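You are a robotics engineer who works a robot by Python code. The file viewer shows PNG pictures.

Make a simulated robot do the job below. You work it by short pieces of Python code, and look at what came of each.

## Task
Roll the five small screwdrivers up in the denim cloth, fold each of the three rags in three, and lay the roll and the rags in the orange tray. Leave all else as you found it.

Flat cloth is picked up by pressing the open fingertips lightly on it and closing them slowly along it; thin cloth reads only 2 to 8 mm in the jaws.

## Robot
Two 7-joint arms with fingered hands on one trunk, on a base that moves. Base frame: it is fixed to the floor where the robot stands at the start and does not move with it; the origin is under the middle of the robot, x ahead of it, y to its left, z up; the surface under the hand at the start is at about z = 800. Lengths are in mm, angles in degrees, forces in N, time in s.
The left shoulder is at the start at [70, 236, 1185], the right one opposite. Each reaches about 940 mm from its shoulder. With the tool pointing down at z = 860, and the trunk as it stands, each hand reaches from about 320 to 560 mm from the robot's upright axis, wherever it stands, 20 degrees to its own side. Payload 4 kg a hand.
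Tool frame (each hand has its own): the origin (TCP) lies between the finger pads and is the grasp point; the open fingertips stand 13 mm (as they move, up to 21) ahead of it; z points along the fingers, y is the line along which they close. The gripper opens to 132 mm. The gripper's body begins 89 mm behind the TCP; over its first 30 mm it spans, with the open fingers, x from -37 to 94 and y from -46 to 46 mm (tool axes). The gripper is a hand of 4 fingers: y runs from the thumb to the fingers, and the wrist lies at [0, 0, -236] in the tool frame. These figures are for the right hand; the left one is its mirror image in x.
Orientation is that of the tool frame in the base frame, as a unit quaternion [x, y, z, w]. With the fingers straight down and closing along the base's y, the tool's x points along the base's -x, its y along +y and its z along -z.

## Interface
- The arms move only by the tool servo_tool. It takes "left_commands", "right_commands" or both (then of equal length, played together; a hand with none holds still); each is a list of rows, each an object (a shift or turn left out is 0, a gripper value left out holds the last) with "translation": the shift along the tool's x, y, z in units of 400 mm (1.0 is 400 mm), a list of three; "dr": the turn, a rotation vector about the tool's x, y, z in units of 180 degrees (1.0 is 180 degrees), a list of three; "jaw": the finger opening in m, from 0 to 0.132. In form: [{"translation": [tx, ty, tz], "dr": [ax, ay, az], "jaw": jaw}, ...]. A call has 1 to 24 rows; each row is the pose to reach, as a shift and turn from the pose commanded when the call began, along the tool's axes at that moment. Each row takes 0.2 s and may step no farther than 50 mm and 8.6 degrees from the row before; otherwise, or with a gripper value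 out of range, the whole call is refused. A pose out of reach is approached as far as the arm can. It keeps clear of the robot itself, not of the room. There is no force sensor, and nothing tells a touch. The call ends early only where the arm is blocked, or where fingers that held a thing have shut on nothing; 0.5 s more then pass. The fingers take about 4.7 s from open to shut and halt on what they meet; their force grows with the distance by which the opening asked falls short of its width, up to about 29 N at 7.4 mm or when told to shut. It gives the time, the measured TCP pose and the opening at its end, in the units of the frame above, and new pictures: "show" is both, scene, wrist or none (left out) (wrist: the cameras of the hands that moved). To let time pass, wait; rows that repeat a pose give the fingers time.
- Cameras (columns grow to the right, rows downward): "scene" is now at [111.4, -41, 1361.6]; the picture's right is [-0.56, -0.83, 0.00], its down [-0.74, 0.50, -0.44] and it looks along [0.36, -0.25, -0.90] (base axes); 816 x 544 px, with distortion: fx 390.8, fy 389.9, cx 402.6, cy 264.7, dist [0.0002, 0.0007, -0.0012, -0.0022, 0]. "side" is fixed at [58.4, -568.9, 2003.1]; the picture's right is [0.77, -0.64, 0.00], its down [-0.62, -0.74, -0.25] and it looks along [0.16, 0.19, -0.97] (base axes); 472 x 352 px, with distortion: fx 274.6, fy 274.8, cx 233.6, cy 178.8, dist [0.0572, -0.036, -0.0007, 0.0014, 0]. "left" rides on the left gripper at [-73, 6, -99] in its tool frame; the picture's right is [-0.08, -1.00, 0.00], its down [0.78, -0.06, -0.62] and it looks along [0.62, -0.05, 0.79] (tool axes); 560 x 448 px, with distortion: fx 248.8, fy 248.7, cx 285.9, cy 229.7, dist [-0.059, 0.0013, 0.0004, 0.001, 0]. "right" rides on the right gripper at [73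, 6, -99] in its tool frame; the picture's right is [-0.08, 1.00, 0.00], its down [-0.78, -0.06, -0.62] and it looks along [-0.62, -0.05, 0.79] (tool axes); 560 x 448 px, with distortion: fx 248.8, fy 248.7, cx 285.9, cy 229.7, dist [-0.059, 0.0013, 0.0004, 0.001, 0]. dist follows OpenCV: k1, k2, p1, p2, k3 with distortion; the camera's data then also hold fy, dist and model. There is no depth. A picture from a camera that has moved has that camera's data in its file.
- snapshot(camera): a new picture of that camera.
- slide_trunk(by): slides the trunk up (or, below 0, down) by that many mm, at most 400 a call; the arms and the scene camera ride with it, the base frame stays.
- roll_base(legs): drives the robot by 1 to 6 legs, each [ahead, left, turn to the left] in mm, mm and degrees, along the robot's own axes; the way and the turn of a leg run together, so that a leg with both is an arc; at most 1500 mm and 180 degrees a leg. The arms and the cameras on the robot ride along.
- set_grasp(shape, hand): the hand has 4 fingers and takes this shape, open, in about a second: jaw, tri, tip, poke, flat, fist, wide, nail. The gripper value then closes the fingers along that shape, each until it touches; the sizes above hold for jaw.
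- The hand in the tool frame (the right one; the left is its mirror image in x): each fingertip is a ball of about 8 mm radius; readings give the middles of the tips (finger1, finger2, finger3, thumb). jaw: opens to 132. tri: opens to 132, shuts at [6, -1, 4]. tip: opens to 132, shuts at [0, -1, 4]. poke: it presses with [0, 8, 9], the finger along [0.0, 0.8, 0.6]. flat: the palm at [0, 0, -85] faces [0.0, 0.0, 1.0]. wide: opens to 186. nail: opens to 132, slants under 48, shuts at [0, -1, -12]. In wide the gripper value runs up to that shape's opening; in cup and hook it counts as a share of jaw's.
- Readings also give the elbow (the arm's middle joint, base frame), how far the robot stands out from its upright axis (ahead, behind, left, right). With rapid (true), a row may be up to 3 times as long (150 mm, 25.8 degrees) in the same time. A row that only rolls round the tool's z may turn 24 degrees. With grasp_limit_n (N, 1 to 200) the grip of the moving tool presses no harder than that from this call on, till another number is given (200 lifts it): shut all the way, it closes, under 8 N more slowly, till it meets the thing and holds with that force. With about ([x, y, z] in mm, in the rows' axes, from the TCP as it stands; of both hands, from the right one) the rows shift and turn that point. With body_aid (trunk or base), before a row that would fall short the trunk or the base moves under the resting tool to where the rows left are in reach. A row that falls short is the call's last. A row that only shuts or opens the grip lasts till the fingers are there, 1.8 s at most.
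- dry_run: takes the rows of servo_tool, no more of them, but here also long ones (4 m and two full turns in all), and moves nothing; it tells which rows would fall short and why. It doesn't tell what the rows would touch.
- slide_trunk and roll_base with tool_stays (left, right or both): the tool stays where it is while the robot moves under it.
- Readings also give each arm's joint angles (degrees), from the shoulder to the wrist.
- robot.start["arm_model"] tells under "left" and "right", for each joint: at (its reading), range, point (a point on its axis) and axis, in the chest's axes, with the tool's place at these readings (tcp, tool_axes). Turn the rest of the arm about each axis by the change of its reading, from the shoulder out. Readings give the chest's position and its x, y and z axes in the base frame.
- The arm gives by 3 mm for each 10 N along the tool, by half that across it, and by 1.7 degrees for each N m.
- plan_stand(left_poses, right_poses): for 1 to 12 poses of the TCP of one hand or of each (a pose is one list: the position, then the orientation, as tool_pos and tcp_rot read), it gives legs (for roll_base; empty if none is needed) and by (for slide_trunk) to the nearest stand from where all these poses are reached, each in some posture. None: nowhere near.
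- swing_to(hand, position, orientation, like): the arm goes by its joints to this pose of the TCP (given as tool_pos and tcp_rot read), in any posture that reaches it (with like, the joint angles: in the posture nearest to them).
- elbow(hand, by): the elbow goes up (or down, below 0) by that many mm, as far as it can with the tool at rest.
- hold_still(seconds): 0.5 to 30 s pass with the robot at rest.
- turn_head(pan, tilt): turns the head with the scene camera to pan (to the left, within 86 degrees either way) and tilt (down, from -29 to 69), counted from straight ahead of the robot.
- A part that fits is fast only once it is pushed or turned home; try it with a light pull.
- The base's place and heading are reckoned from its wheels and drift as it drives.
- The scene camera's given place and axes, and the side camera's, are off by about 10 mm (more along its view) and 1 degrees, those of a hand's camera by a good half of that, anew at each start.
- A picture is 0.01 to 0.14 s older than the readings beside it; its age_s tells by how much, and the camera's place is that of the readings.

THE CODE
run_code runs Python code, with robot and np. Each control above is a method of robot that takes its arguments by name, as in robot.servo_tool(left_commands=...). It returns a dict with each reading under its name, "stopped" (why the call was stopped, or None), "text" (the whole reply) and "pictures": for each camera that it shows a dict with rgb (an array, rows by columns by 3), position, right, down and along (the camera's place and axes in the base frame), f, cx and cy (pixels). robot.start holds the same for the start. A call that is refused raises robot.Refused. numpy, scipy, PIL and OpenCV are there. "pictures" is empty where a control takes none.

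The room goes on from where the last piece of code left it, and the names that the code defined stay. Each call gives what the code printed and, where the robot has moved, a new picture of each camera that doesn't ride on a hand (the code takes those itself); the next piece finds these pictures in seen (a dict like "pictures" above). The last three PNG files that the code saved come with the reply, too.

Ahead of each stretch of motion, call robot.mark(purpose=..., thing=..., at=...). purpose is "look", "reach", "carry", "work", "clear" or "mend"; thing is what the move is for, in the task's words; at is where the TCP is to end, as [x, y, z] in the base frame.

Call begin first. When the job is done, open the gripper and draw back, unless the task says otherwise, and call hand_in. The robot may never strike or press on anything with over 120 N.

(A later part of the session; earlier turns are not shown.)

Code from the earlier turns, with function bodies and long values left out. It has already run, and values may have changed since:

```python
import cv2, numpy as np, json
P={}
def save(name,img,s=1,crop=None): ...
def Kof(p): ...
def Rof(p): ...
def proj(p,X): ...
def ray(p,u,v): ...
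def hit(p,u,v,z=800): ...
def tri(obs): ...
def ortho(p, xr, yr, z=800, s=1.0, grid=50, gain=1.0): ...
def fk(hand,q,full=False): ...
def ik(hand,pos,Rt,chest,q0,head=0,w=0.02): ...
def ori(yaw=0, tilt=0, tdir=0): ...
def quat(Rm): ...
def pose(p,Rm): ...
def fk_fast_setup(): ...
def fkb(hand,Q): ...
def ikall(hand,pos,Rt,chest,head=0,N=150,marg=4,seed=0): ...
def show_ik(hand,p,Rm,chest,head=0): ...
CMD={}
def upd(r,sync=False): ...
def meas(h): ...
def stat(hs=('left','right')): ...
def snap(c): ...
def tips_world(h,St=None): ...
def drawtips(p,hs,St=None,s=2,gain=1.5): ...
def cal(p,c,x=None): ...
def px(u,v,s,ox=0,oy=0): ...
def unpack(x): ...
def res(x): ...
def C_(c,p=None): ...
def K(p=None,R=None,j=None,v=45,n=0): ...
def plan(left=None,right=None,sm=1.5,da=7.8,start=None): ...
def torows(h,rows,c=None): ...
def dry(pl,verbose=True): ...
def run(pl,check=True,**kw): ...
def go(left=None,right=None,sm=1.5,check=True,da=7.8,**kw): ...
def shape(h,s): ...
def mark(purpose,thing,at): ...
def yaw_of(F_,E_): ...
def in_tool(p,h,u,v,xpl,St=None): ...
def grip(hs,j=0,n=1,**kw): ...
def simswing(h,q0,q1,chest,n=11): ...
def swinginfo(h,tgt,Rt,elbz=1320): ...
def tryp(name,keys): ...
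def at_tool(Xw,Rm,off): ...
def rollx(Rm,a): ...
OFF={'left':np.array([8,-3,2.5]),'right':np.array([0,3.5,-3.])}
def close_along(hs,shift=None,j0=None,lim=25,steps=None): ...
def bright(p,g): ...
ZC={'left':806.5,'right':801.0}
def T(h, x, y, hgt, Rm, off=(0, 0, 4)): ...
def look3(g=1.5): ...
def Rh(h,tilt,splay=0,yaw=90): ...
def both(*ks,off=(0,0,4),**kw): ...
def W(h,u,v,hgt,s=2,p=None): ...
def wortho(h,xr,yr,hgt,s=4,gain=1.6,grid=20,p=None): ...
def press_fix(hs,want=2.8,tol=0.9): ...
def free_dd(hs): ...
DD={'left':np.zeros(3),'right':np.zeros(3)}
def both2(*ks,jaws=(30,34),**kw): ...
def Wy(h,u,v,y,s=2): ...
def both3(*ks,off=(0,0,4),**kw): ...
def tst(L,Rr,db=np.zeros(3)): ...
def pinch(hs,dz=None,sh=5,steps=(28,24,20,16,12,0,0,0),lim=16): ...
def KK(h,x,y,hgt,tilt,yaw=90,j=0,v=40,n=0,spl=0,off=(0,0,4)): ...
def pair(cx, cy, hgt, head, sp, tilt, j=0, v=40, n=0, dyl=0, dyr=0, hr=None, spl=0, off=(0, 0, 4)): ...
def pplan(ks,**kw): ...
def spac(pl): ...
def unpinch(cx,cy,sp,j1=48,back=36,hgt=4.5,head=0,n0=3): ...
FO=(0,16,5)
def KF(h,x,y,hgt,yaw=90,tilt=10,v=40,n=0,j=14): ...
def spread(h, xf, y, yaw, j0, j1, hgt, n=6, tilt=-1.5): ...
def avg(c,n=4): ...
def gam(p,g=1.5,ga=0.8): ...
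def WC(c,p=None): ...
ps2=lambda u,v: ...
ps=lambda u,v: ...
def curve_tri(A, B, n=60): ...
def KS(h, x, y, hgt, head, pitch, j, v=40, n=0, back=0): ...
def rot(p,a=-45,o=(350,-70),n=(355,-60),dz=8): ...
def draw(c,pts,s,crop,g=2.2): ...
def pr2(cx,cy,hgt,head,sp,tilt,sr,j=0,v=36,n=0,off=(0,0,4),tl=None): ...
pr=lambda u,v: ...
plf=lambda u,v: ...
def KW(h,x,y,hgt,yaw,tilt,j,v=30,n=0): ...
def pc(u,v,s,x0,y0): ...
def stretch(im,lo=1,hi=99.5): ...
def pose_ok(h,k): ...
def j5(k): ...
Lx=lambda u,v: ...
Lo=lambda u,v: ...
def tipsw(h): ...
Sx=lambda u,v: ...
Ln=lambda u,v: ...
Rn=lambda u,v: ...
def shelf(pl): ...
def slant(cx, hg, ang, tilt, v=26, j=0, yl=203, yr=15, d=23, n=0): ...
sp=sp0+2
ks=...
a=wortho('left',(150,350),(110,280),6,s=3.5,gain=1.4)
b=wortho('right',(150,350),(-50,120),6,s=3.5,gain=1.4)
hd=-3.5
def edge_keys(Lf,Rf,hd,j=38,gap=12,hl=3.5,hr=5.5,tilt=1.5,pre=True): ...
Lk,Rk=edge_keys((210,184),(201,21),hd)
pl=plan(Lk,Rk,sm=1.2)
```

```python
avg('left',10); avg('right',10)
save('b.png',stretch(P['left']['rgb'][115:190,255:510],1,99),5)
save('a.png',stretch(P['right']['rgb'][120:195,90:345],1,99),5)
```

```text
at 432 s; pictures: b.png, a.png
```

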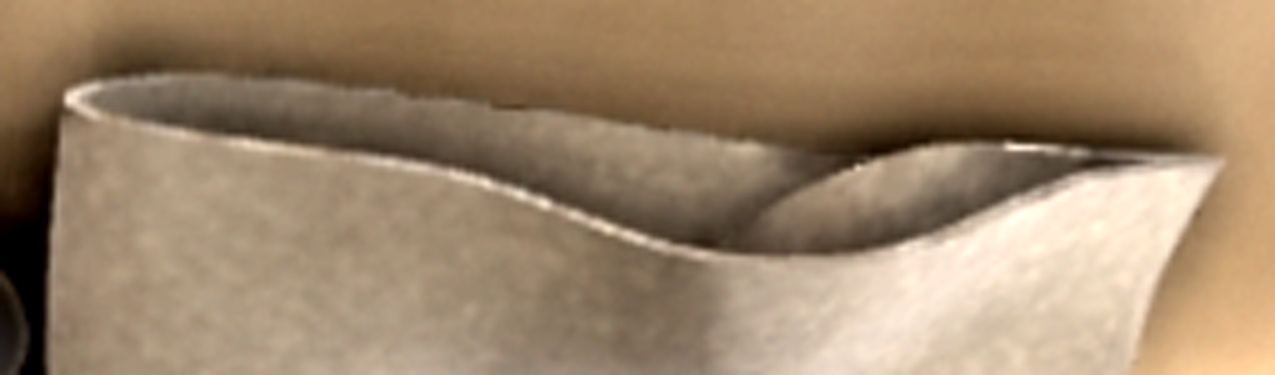

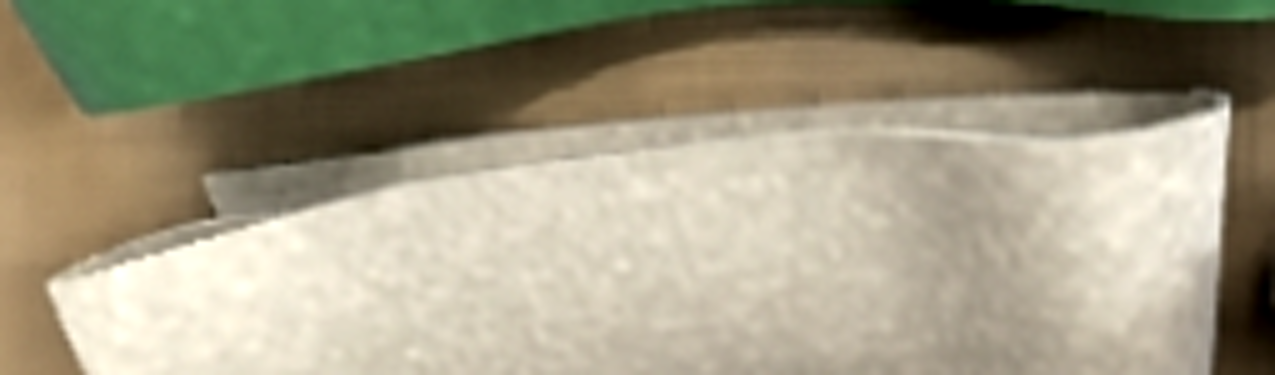

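```python
def edge_pinch(j0=38,dz=None,steps=(34,30,26,22,18,14,12,0,0,0),jend=9,lim=14):
    pl={}
    for h in('left','right'):
        p,Rm=CMD[h]; d=-Rm[:,1].copy(); d[2]=0; d/=np.linalg.norm(d); rows=[]
        for i,jj in enumerate(steps):
            f=min(1,(i+1)/2); rows.append((p+np.array([0,0,(dz or {}).get(h,0)])*f+d*(j0-max(jj,jend))/2,Rm,jj))
        pl[h]=rows
    return run(pl,check=False,grasp_limit_n=lim)
mark('work','beige rag: pinch the folded edge',[235,101,809])
try: edge_pinch(38,dz={'left':-1.2,'right':0})
except RuntimeError as e: print(e)
stat(); look3(1.3)
```

```text
left pos [247.2 177.7 815.3] d [ 0.2 -1.2  0.5] dang 0.1 open 6.5 q [ 100.   22. -126.  122.  -57.  -10.    0.] elb [ 256.  412. 1285.]
right pos [230.2  22.1 813.3] d [-0.1 -0.6  1.1] dang 0.3 open 12.9 q [  98.   12. -123.  119.  -59.  -10.   17.] elb [ 274. -209. 1278.]
t 434.0 stopped None base [-143.9, 66.3, 0.2] chest [-138.2, 68.7, 1248.8]
at 434 s; pictures: scene, side, a.png, b.png
```

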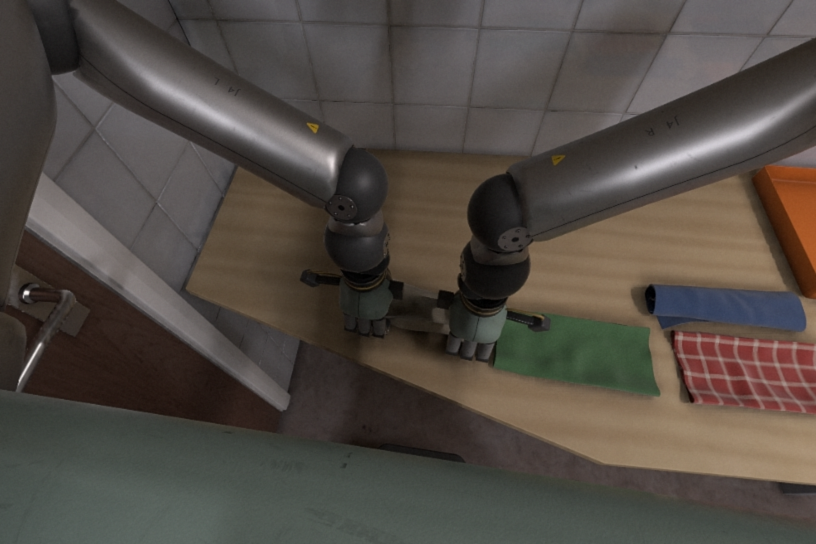

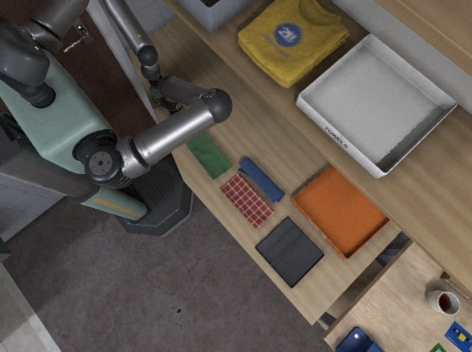

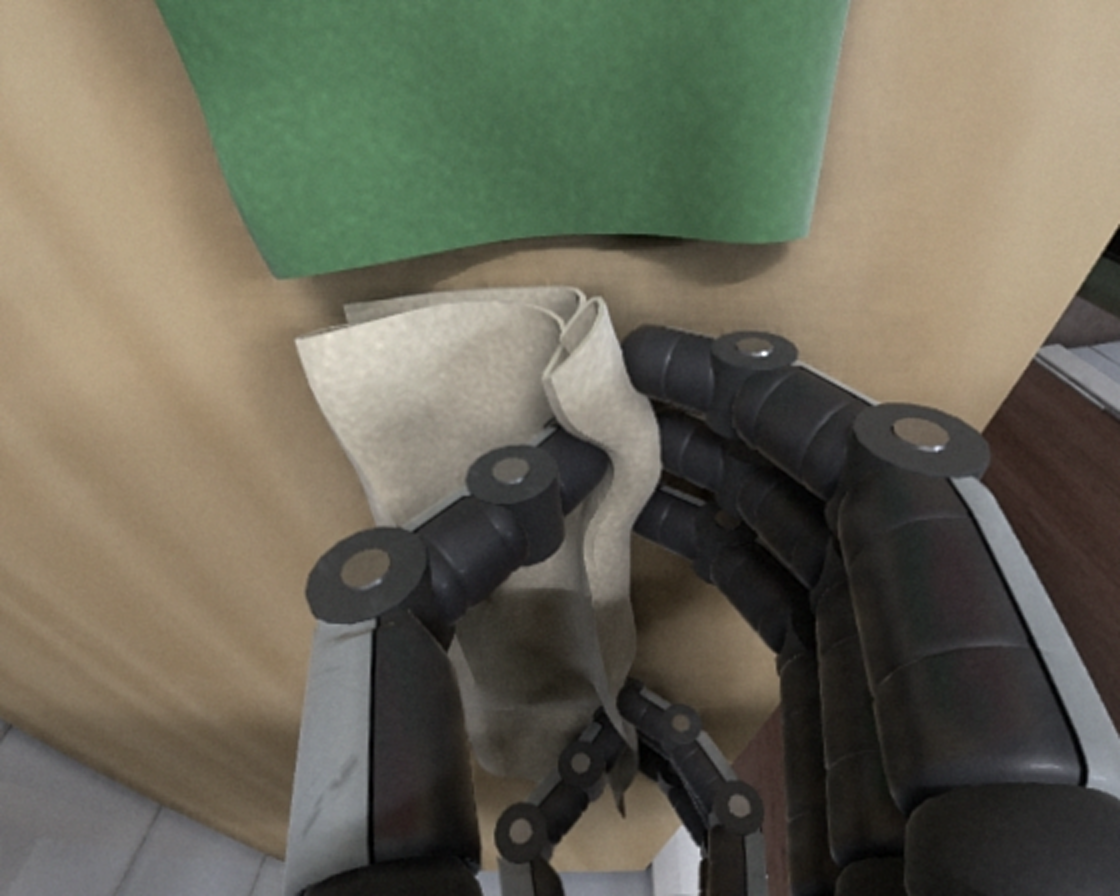

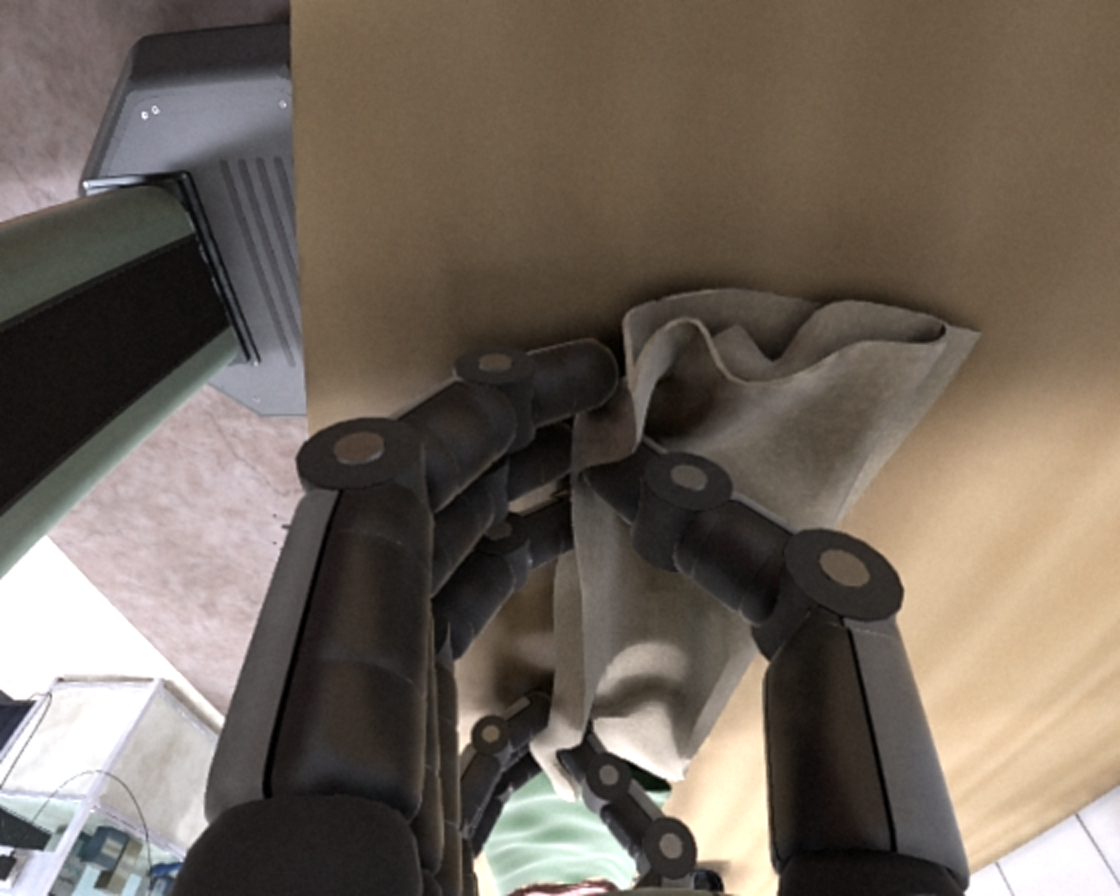

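```python
def cur(h,off=(0,0,4)):
    p,Rm=CMD[h]; return p+Rm@np.array(off,float)+DD[h]-[OFF[h][0],OFF[h][1],ZC[h]]
a,b=cur('left'),cur('right'); c=(a+b)/2; sp=np.linalg.norm((a-b)[:2]); print(a.round(1),b.round(1),sp)
ks=[pair(c[0]+4,c[1],30,hd,sp,4,0,12),pair(c[0]+30,c[1]-4,90,hd,sp+1,10,0,22),pair(c[0]+55,c[1]-25,150,-2,sp+1,14,0,26)]
pl=pplan(ks,sm=1.5); print(len(pl['left']),shelf(pl),dry(pl))
mark('carry','beige rag',[c[0]+55,c[1]-25,954])
try: run(pl)
except RuntimeError as e: print(e)
stat(); look3(1.3)
avg('side',8); save('c.png',bright(P['side'],1.6),4,crop=(170,140,472,352))
```

```text
[239.4 182.2   4. ] [230.4  19.2   7.2] 163.24827717314508
10 {'left': 84, 'right': 98} True
left pos [299.8 152.5 960.6] d [ 0.3 -2.  -0.1] dang 0.3 open 1.1 q [ 118.   22. -116.  129.  -66.   -3.   12.] elb [ 228.  407. 1389.]
right pos [286.4  -4.2 955.4] d [ 0.3 -1.4  0.5] dang 0.4 open 11.0 q [ 117.   19. -115.  130.  -66.   -4.   20.] elb [ 237. -252. 1388.]
t 436.7 stopped None base [-143.8, 66.3, 0.2] chest [-137.6, 68.5, 1246.7]
at 437 s; pictures: scene, side, a.png, b.png, c.png
```

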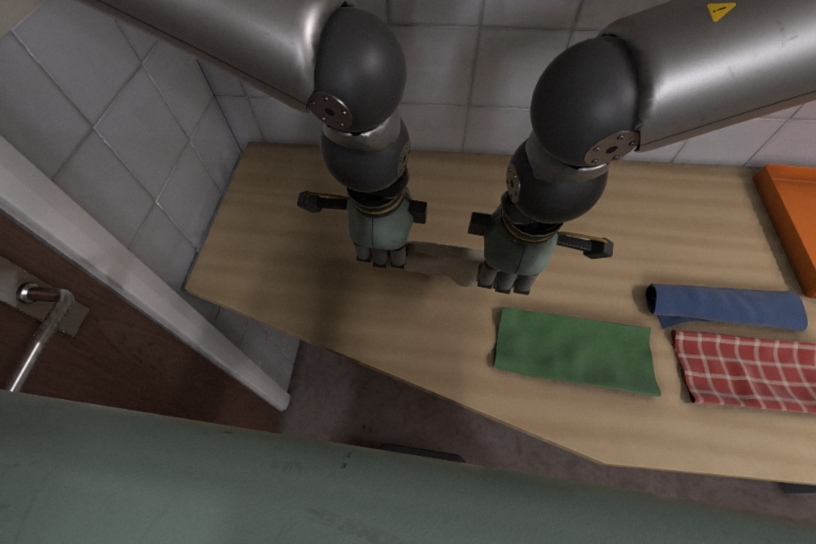

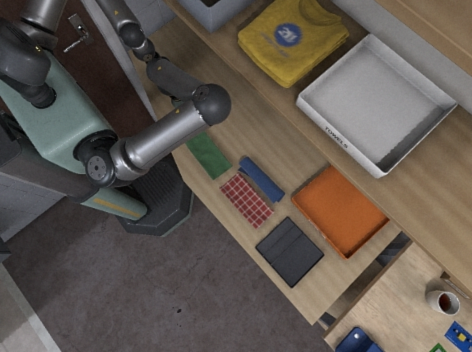

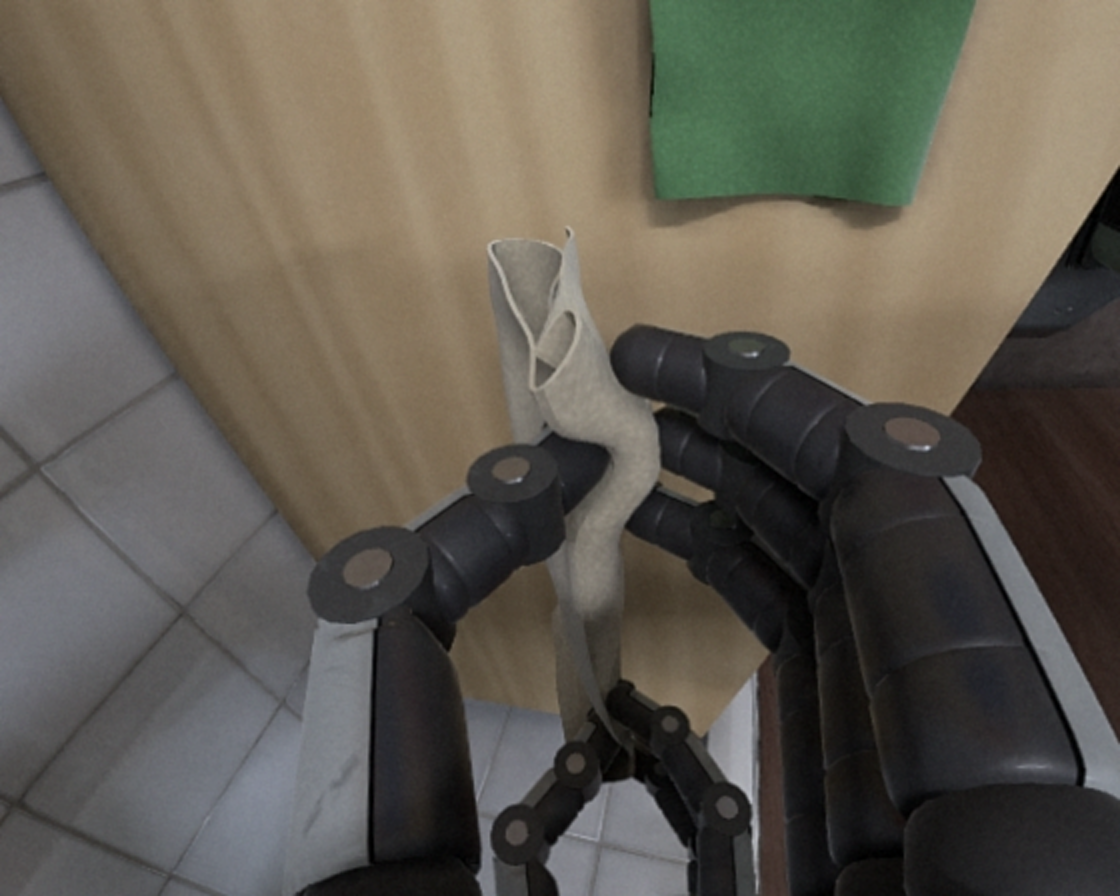

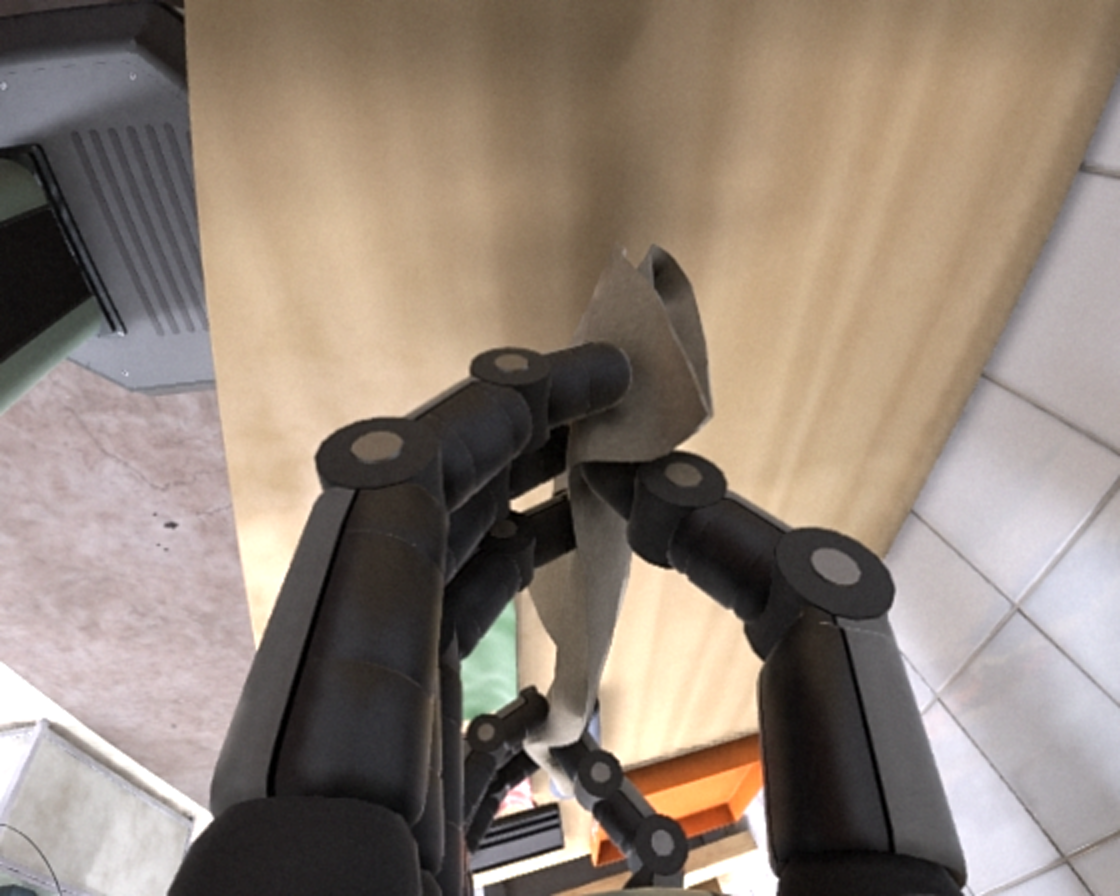

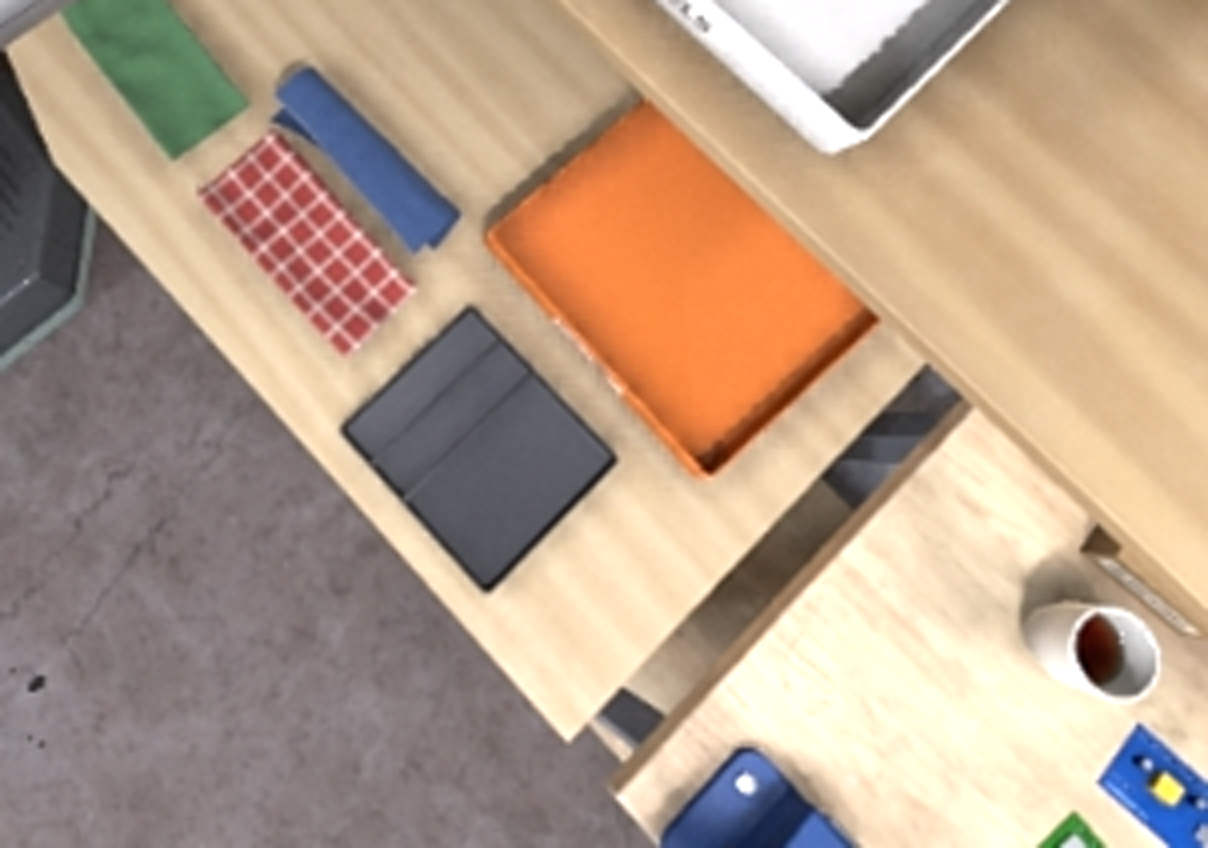

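```python
avg('left',10); avg('right',10)
save('a.png',stretch(P['right']['rgb'][105:230,230:340],1,99),8)
save('b.png',stretch(P['left']['rgb'][110:245,275:370],1,99),8)
```

```text
at 437 s; pictures: a.png, b.png
```

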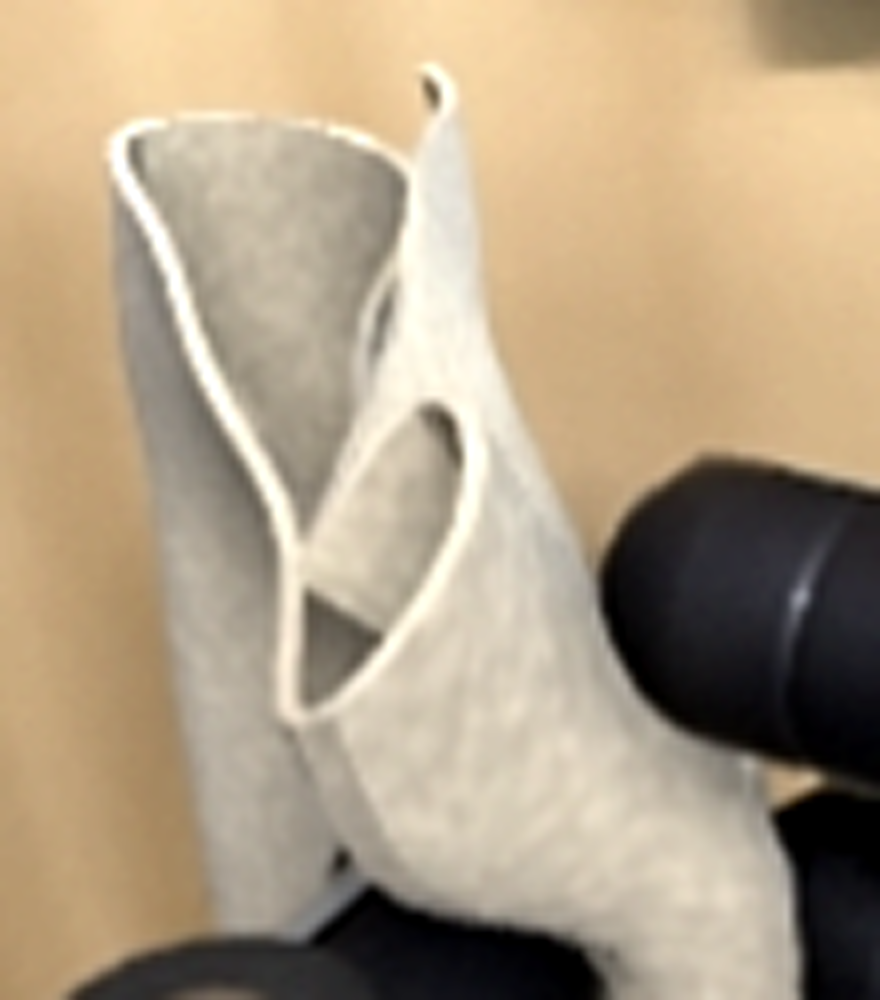

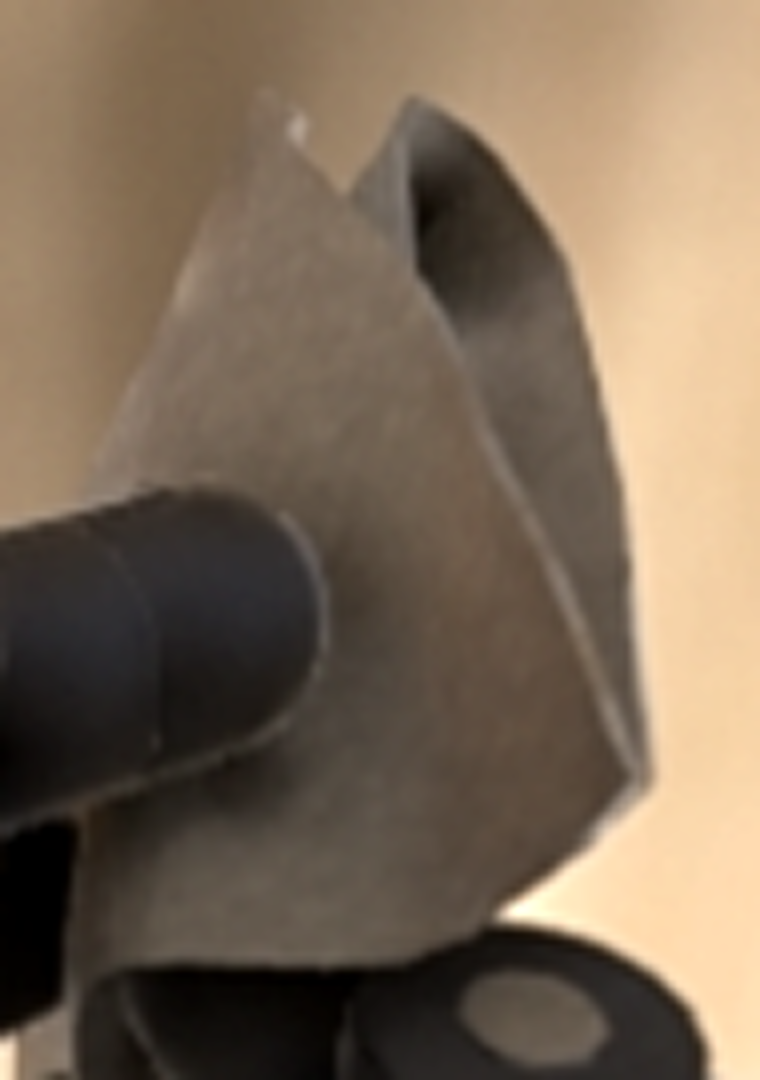

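```python
mark('carry','beige rag',[320,-650,954])
r=robot.roll_base(legs=[[27,-726,0]]); upd(r,sync=True); print(r['stopped'])
stat(); look3(1.3)
save('c.png',ortho(C_('scene'),(250,750),(-1000,-450),z=839,s=2,gain=1.5))
```

```text
None
left pos [ 338.5 -564.2  960.7] d [0. 0. 0.] dang 0.0 open 0.4 q [ 118.   22. -116.  129.  -66.   -3.   11.] elb [ 262. -309. 1389.]
right pos [ 327.9 -721.   954.8] d [0. 0. 0.] dang 0.0 open 11.0 q [ 117.   19. -115.  130.  -67.   -4.   20.] elb [ 283. -970. 1388.]
t 441.3 stopped None base [-101.0, -656.8, 1.7] chest [-97.4, -656.6, 1246.6]
at 441 s; pictures: scene, side, a.png, b.png, c.png
```

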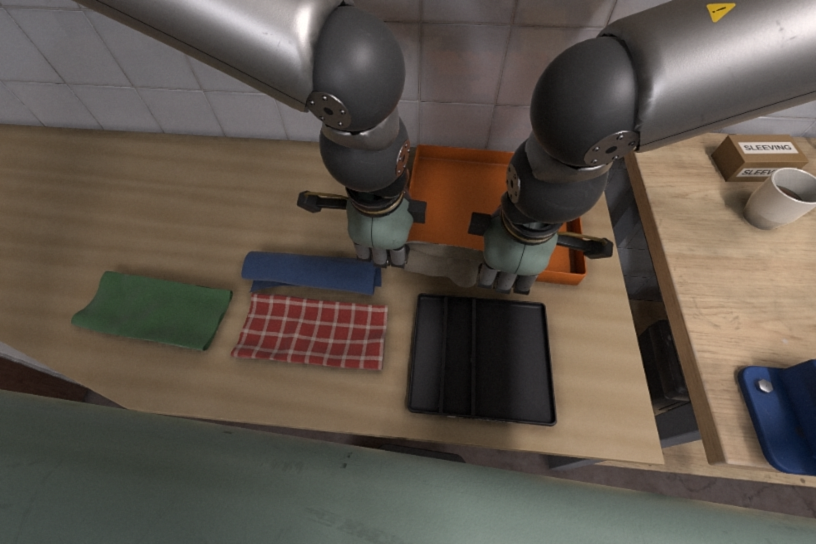

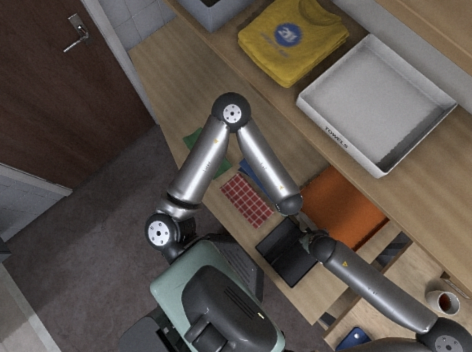

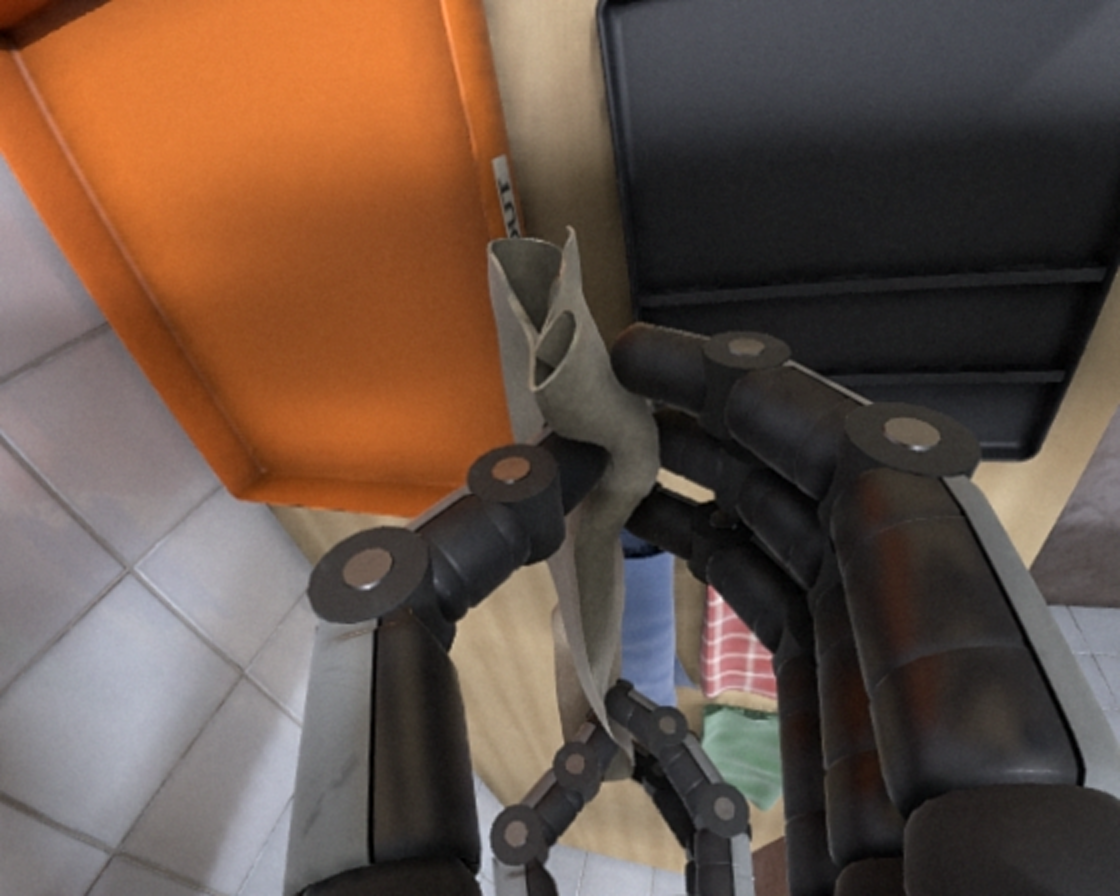

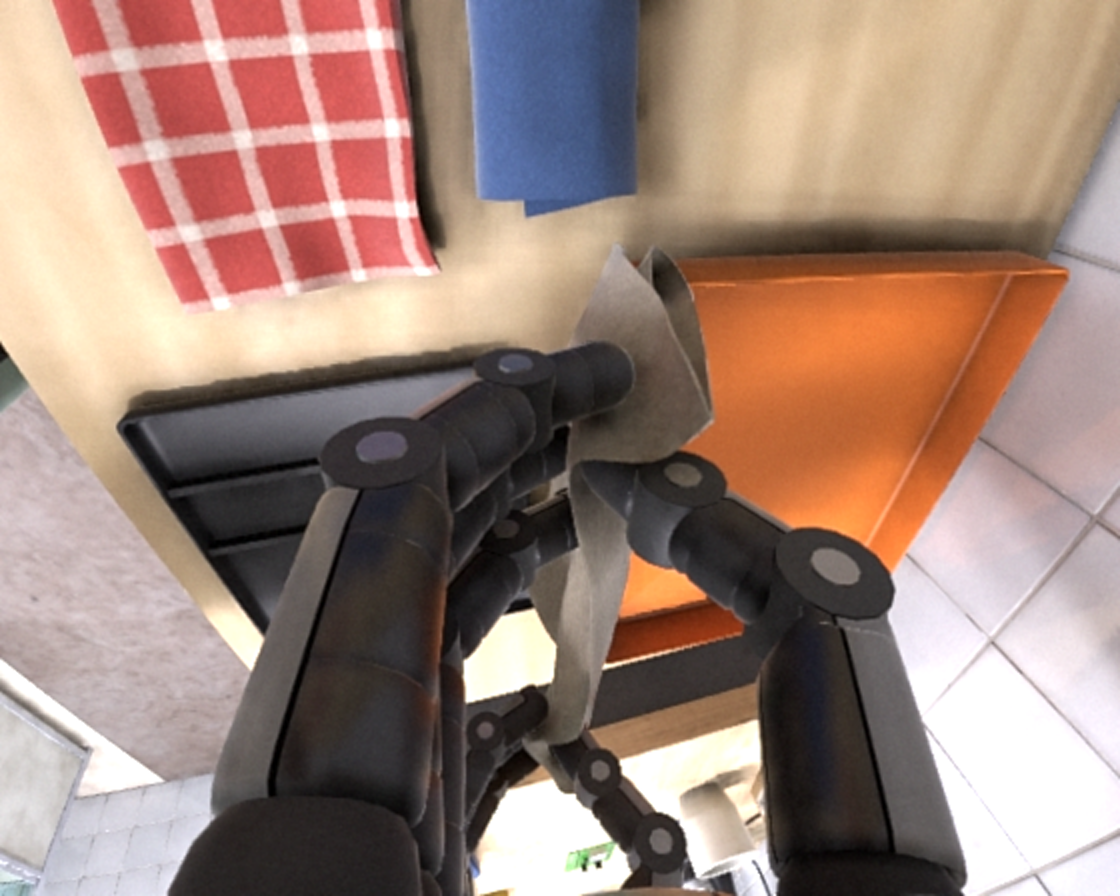

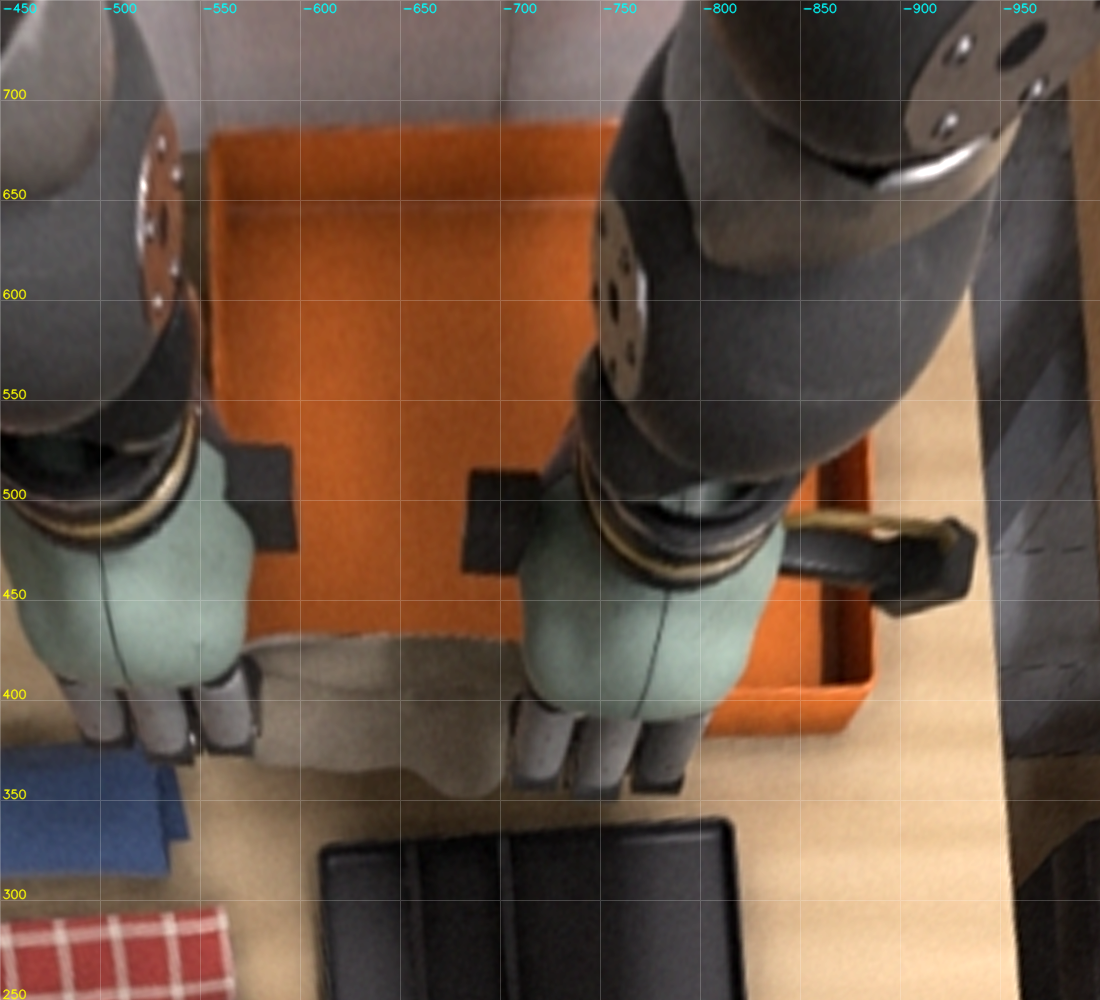

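```python
avg('left',4); avg('right',4); avg('scene',4); lc=WC('left'); rc=WC('right'); sc=C_('scene')
print('far-left rim',tri([Ln(1068,270),Rn(236,497)]), tri([Ln(1068,270),(sc,416,145)]))
print('far-left floor',tri([Ln(1012,268),Rn(265,470)]))
for n,(u,v) in dict(far_right_floor=(10,40),near_floor_a=(441,0),near_floor_b=(505,400),far_floor=(135,255)).items(): print(n,hit(rc,*pc(u,v,2,0,0),807).round())
for n,(u,v) in dict(near_rim_a=(452,0),near_rim_b=(492,200),far_rim=(0,152),left_rim=(415,517)).items(): print(n,hit(rc,*pc(u,v,2,0,0),841).round())
for n,(u,v) in dict(left_rim=(690,285),right_rim=(606,662),far_rim=(905,560)).items(): print(n,hit(lc,*pc(u,v,2,0,0),841).round())
print('right floor',hit(lc,*pc(620,620,2,0,0),807).round(),hit(lc,*pc(710,600,2,0,0),807).round())
print('near right rim',hit(sc,585,276,841).round())
save('a.png',wortho('right',(370,720),(-920,-520),3,s=2.5,gain=1.3))
save('b.png',wortho('left',(150,720),(-920,-400),3,s=2,gain=1.2))
```

```text
far-left rim (array([ 676.9, -556.2,  838.4]), array([2.6, 2.6])) (array([ 678.5, -554.5,  837.3]), array([3.1, 3.1]))
far-left floor (array([ 664.5, -564.1,  811.4]), array([2., 2.]))
far_right_floor [ 689. -874.  807.]
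near_floor_a [ 418. -835.  807.]
near_floor_b [ 428. -642.  807.]
far_floor [ 677. -746.  807.]
near_rim_a [ 398. -830.  841.]
near_rim_b [ 397. -763.  841.]
far_rim [ 693. -820.  841.]
left_rim [ 502. -560.  841.]
left_rim [ 411. -561.  841.]
right_rim [ 400. -888.  841.]
far_rim [ 690. -827.  841.]
right floor [ 423. -882.  807.] [ 515. -879.  807.]
near right rim [ 403. -884.  841.]
at 441 s; pictures: a.png, b.png
```

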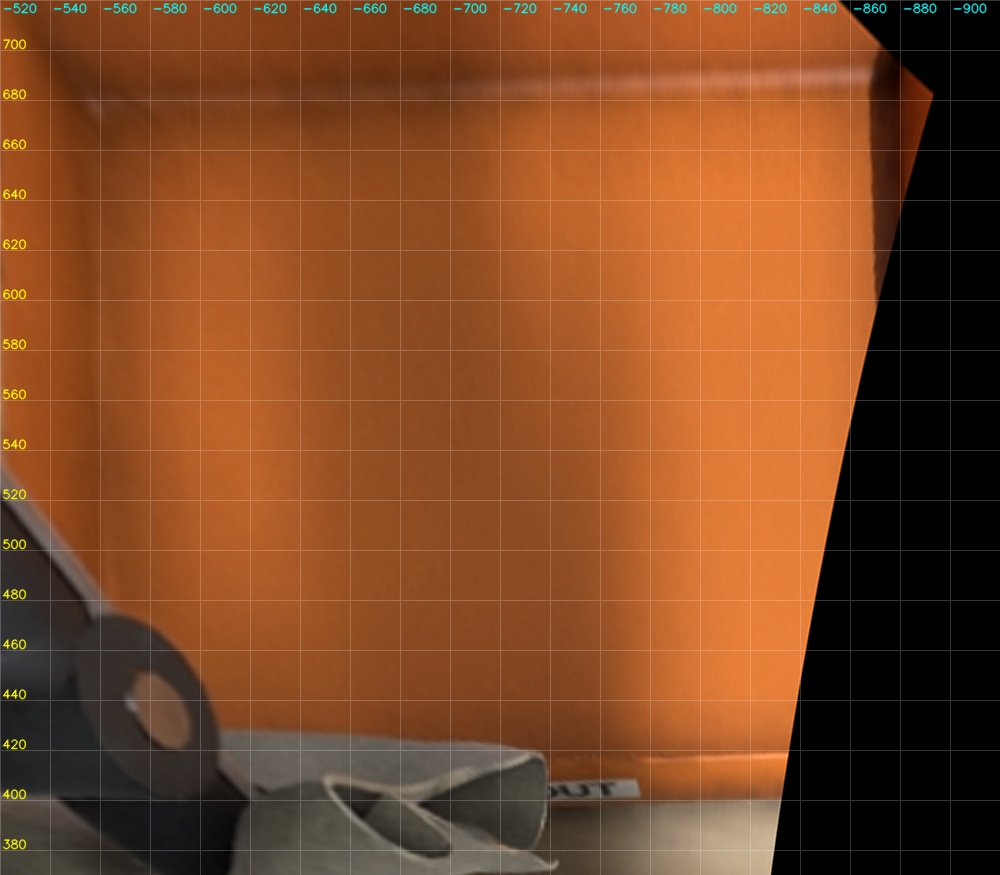

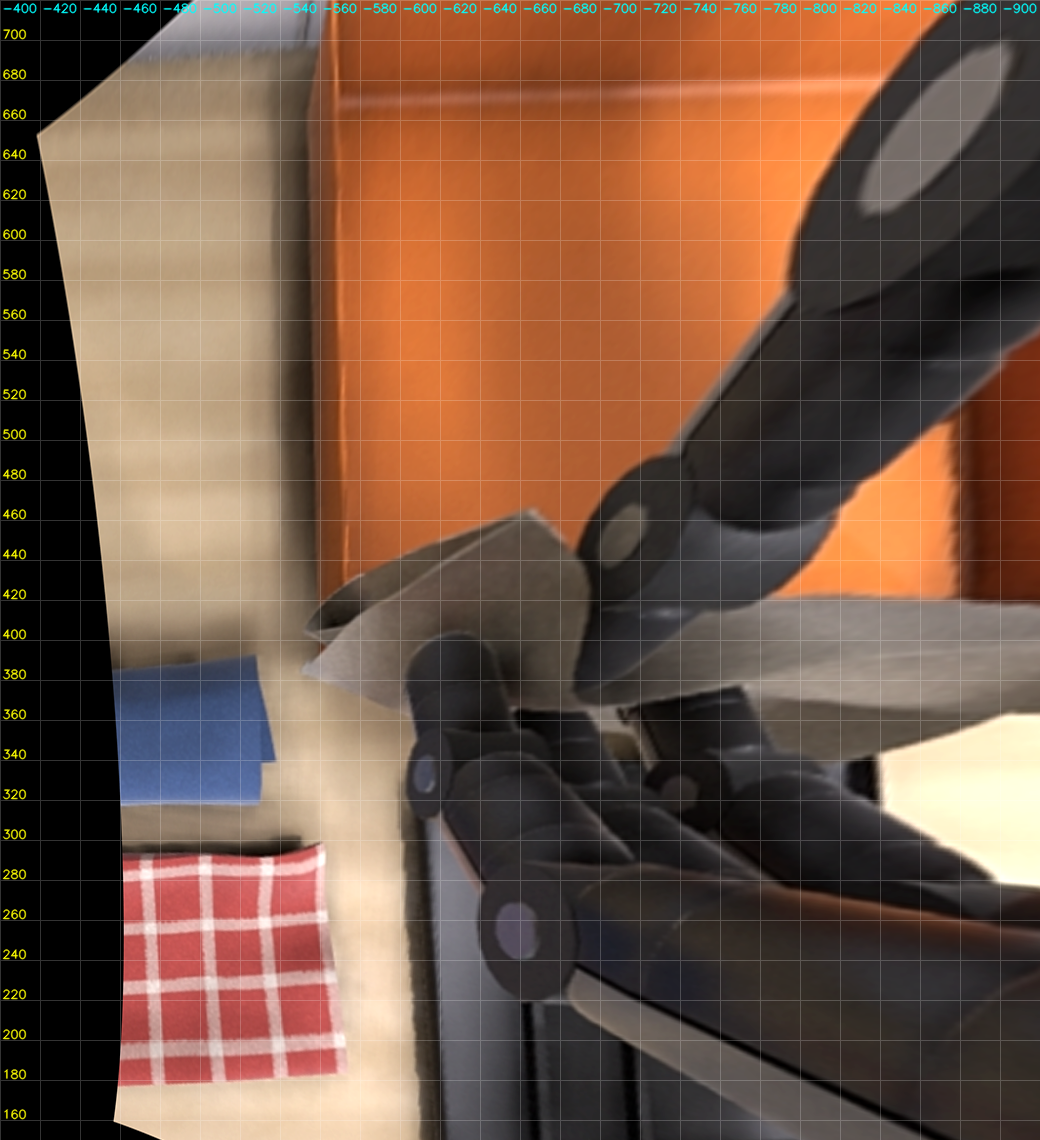

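```python
a,b=cur('left'),cur('right'); sp=np.linalg.norm((a-b)[:2]); print(a.round(1),b.round(1),sp)
hd=2; yc=-720
ks=[pair(440,-700,140,hd,sp,17,0,32),pair(538,yc+1,118,hd,sp,18,0,28),pair(541,yc+1,88,hd,sp,18,0,14),pair(520,yc,70,hd,sp,18,0,12),pair(494,yc-1,44,hd,sp,18,0,14),pair(474,yc-2,20,hd,sp,17,0,10)]
pl=pplan(ks,sm=1.5); print(len(pl['left']),shelf(pl),dry(pl))
mark('carry','beige rag',[474,-722,824])
try: run(pl)
except RuntimeError as e: print(e)
stat(); look3(1.3)
```

```text
[ 331.8 -560.9  150. ] [ 328.9 -724.5  149.9] 163.60997154881733
20 {'left': 35, 'right': 42} True
left pos [ 478.2 -646.6  830.2] d [ 0.5 -3.  -0.4] dang 0.2 open 0.4 q [  99.    3. -124.   88.  -55.   -7.   -4.] elb [ 310. -420. 1282.]
right pos [ 475.9 -801.   824.7] d [ 0.2 -0.7 -0.1] dang 0.3 open 10.6 q [  99.   29. -125.  102.  -52.  -15.  -20.] elb [  293. -1027.  1278.]
t 445.8 stopped None base [-101.0, -656.8, 1.7] chest [-96.3, -657.0, 1246.8]
at 446 s; pictures: scene, side, a.png, b.png
```

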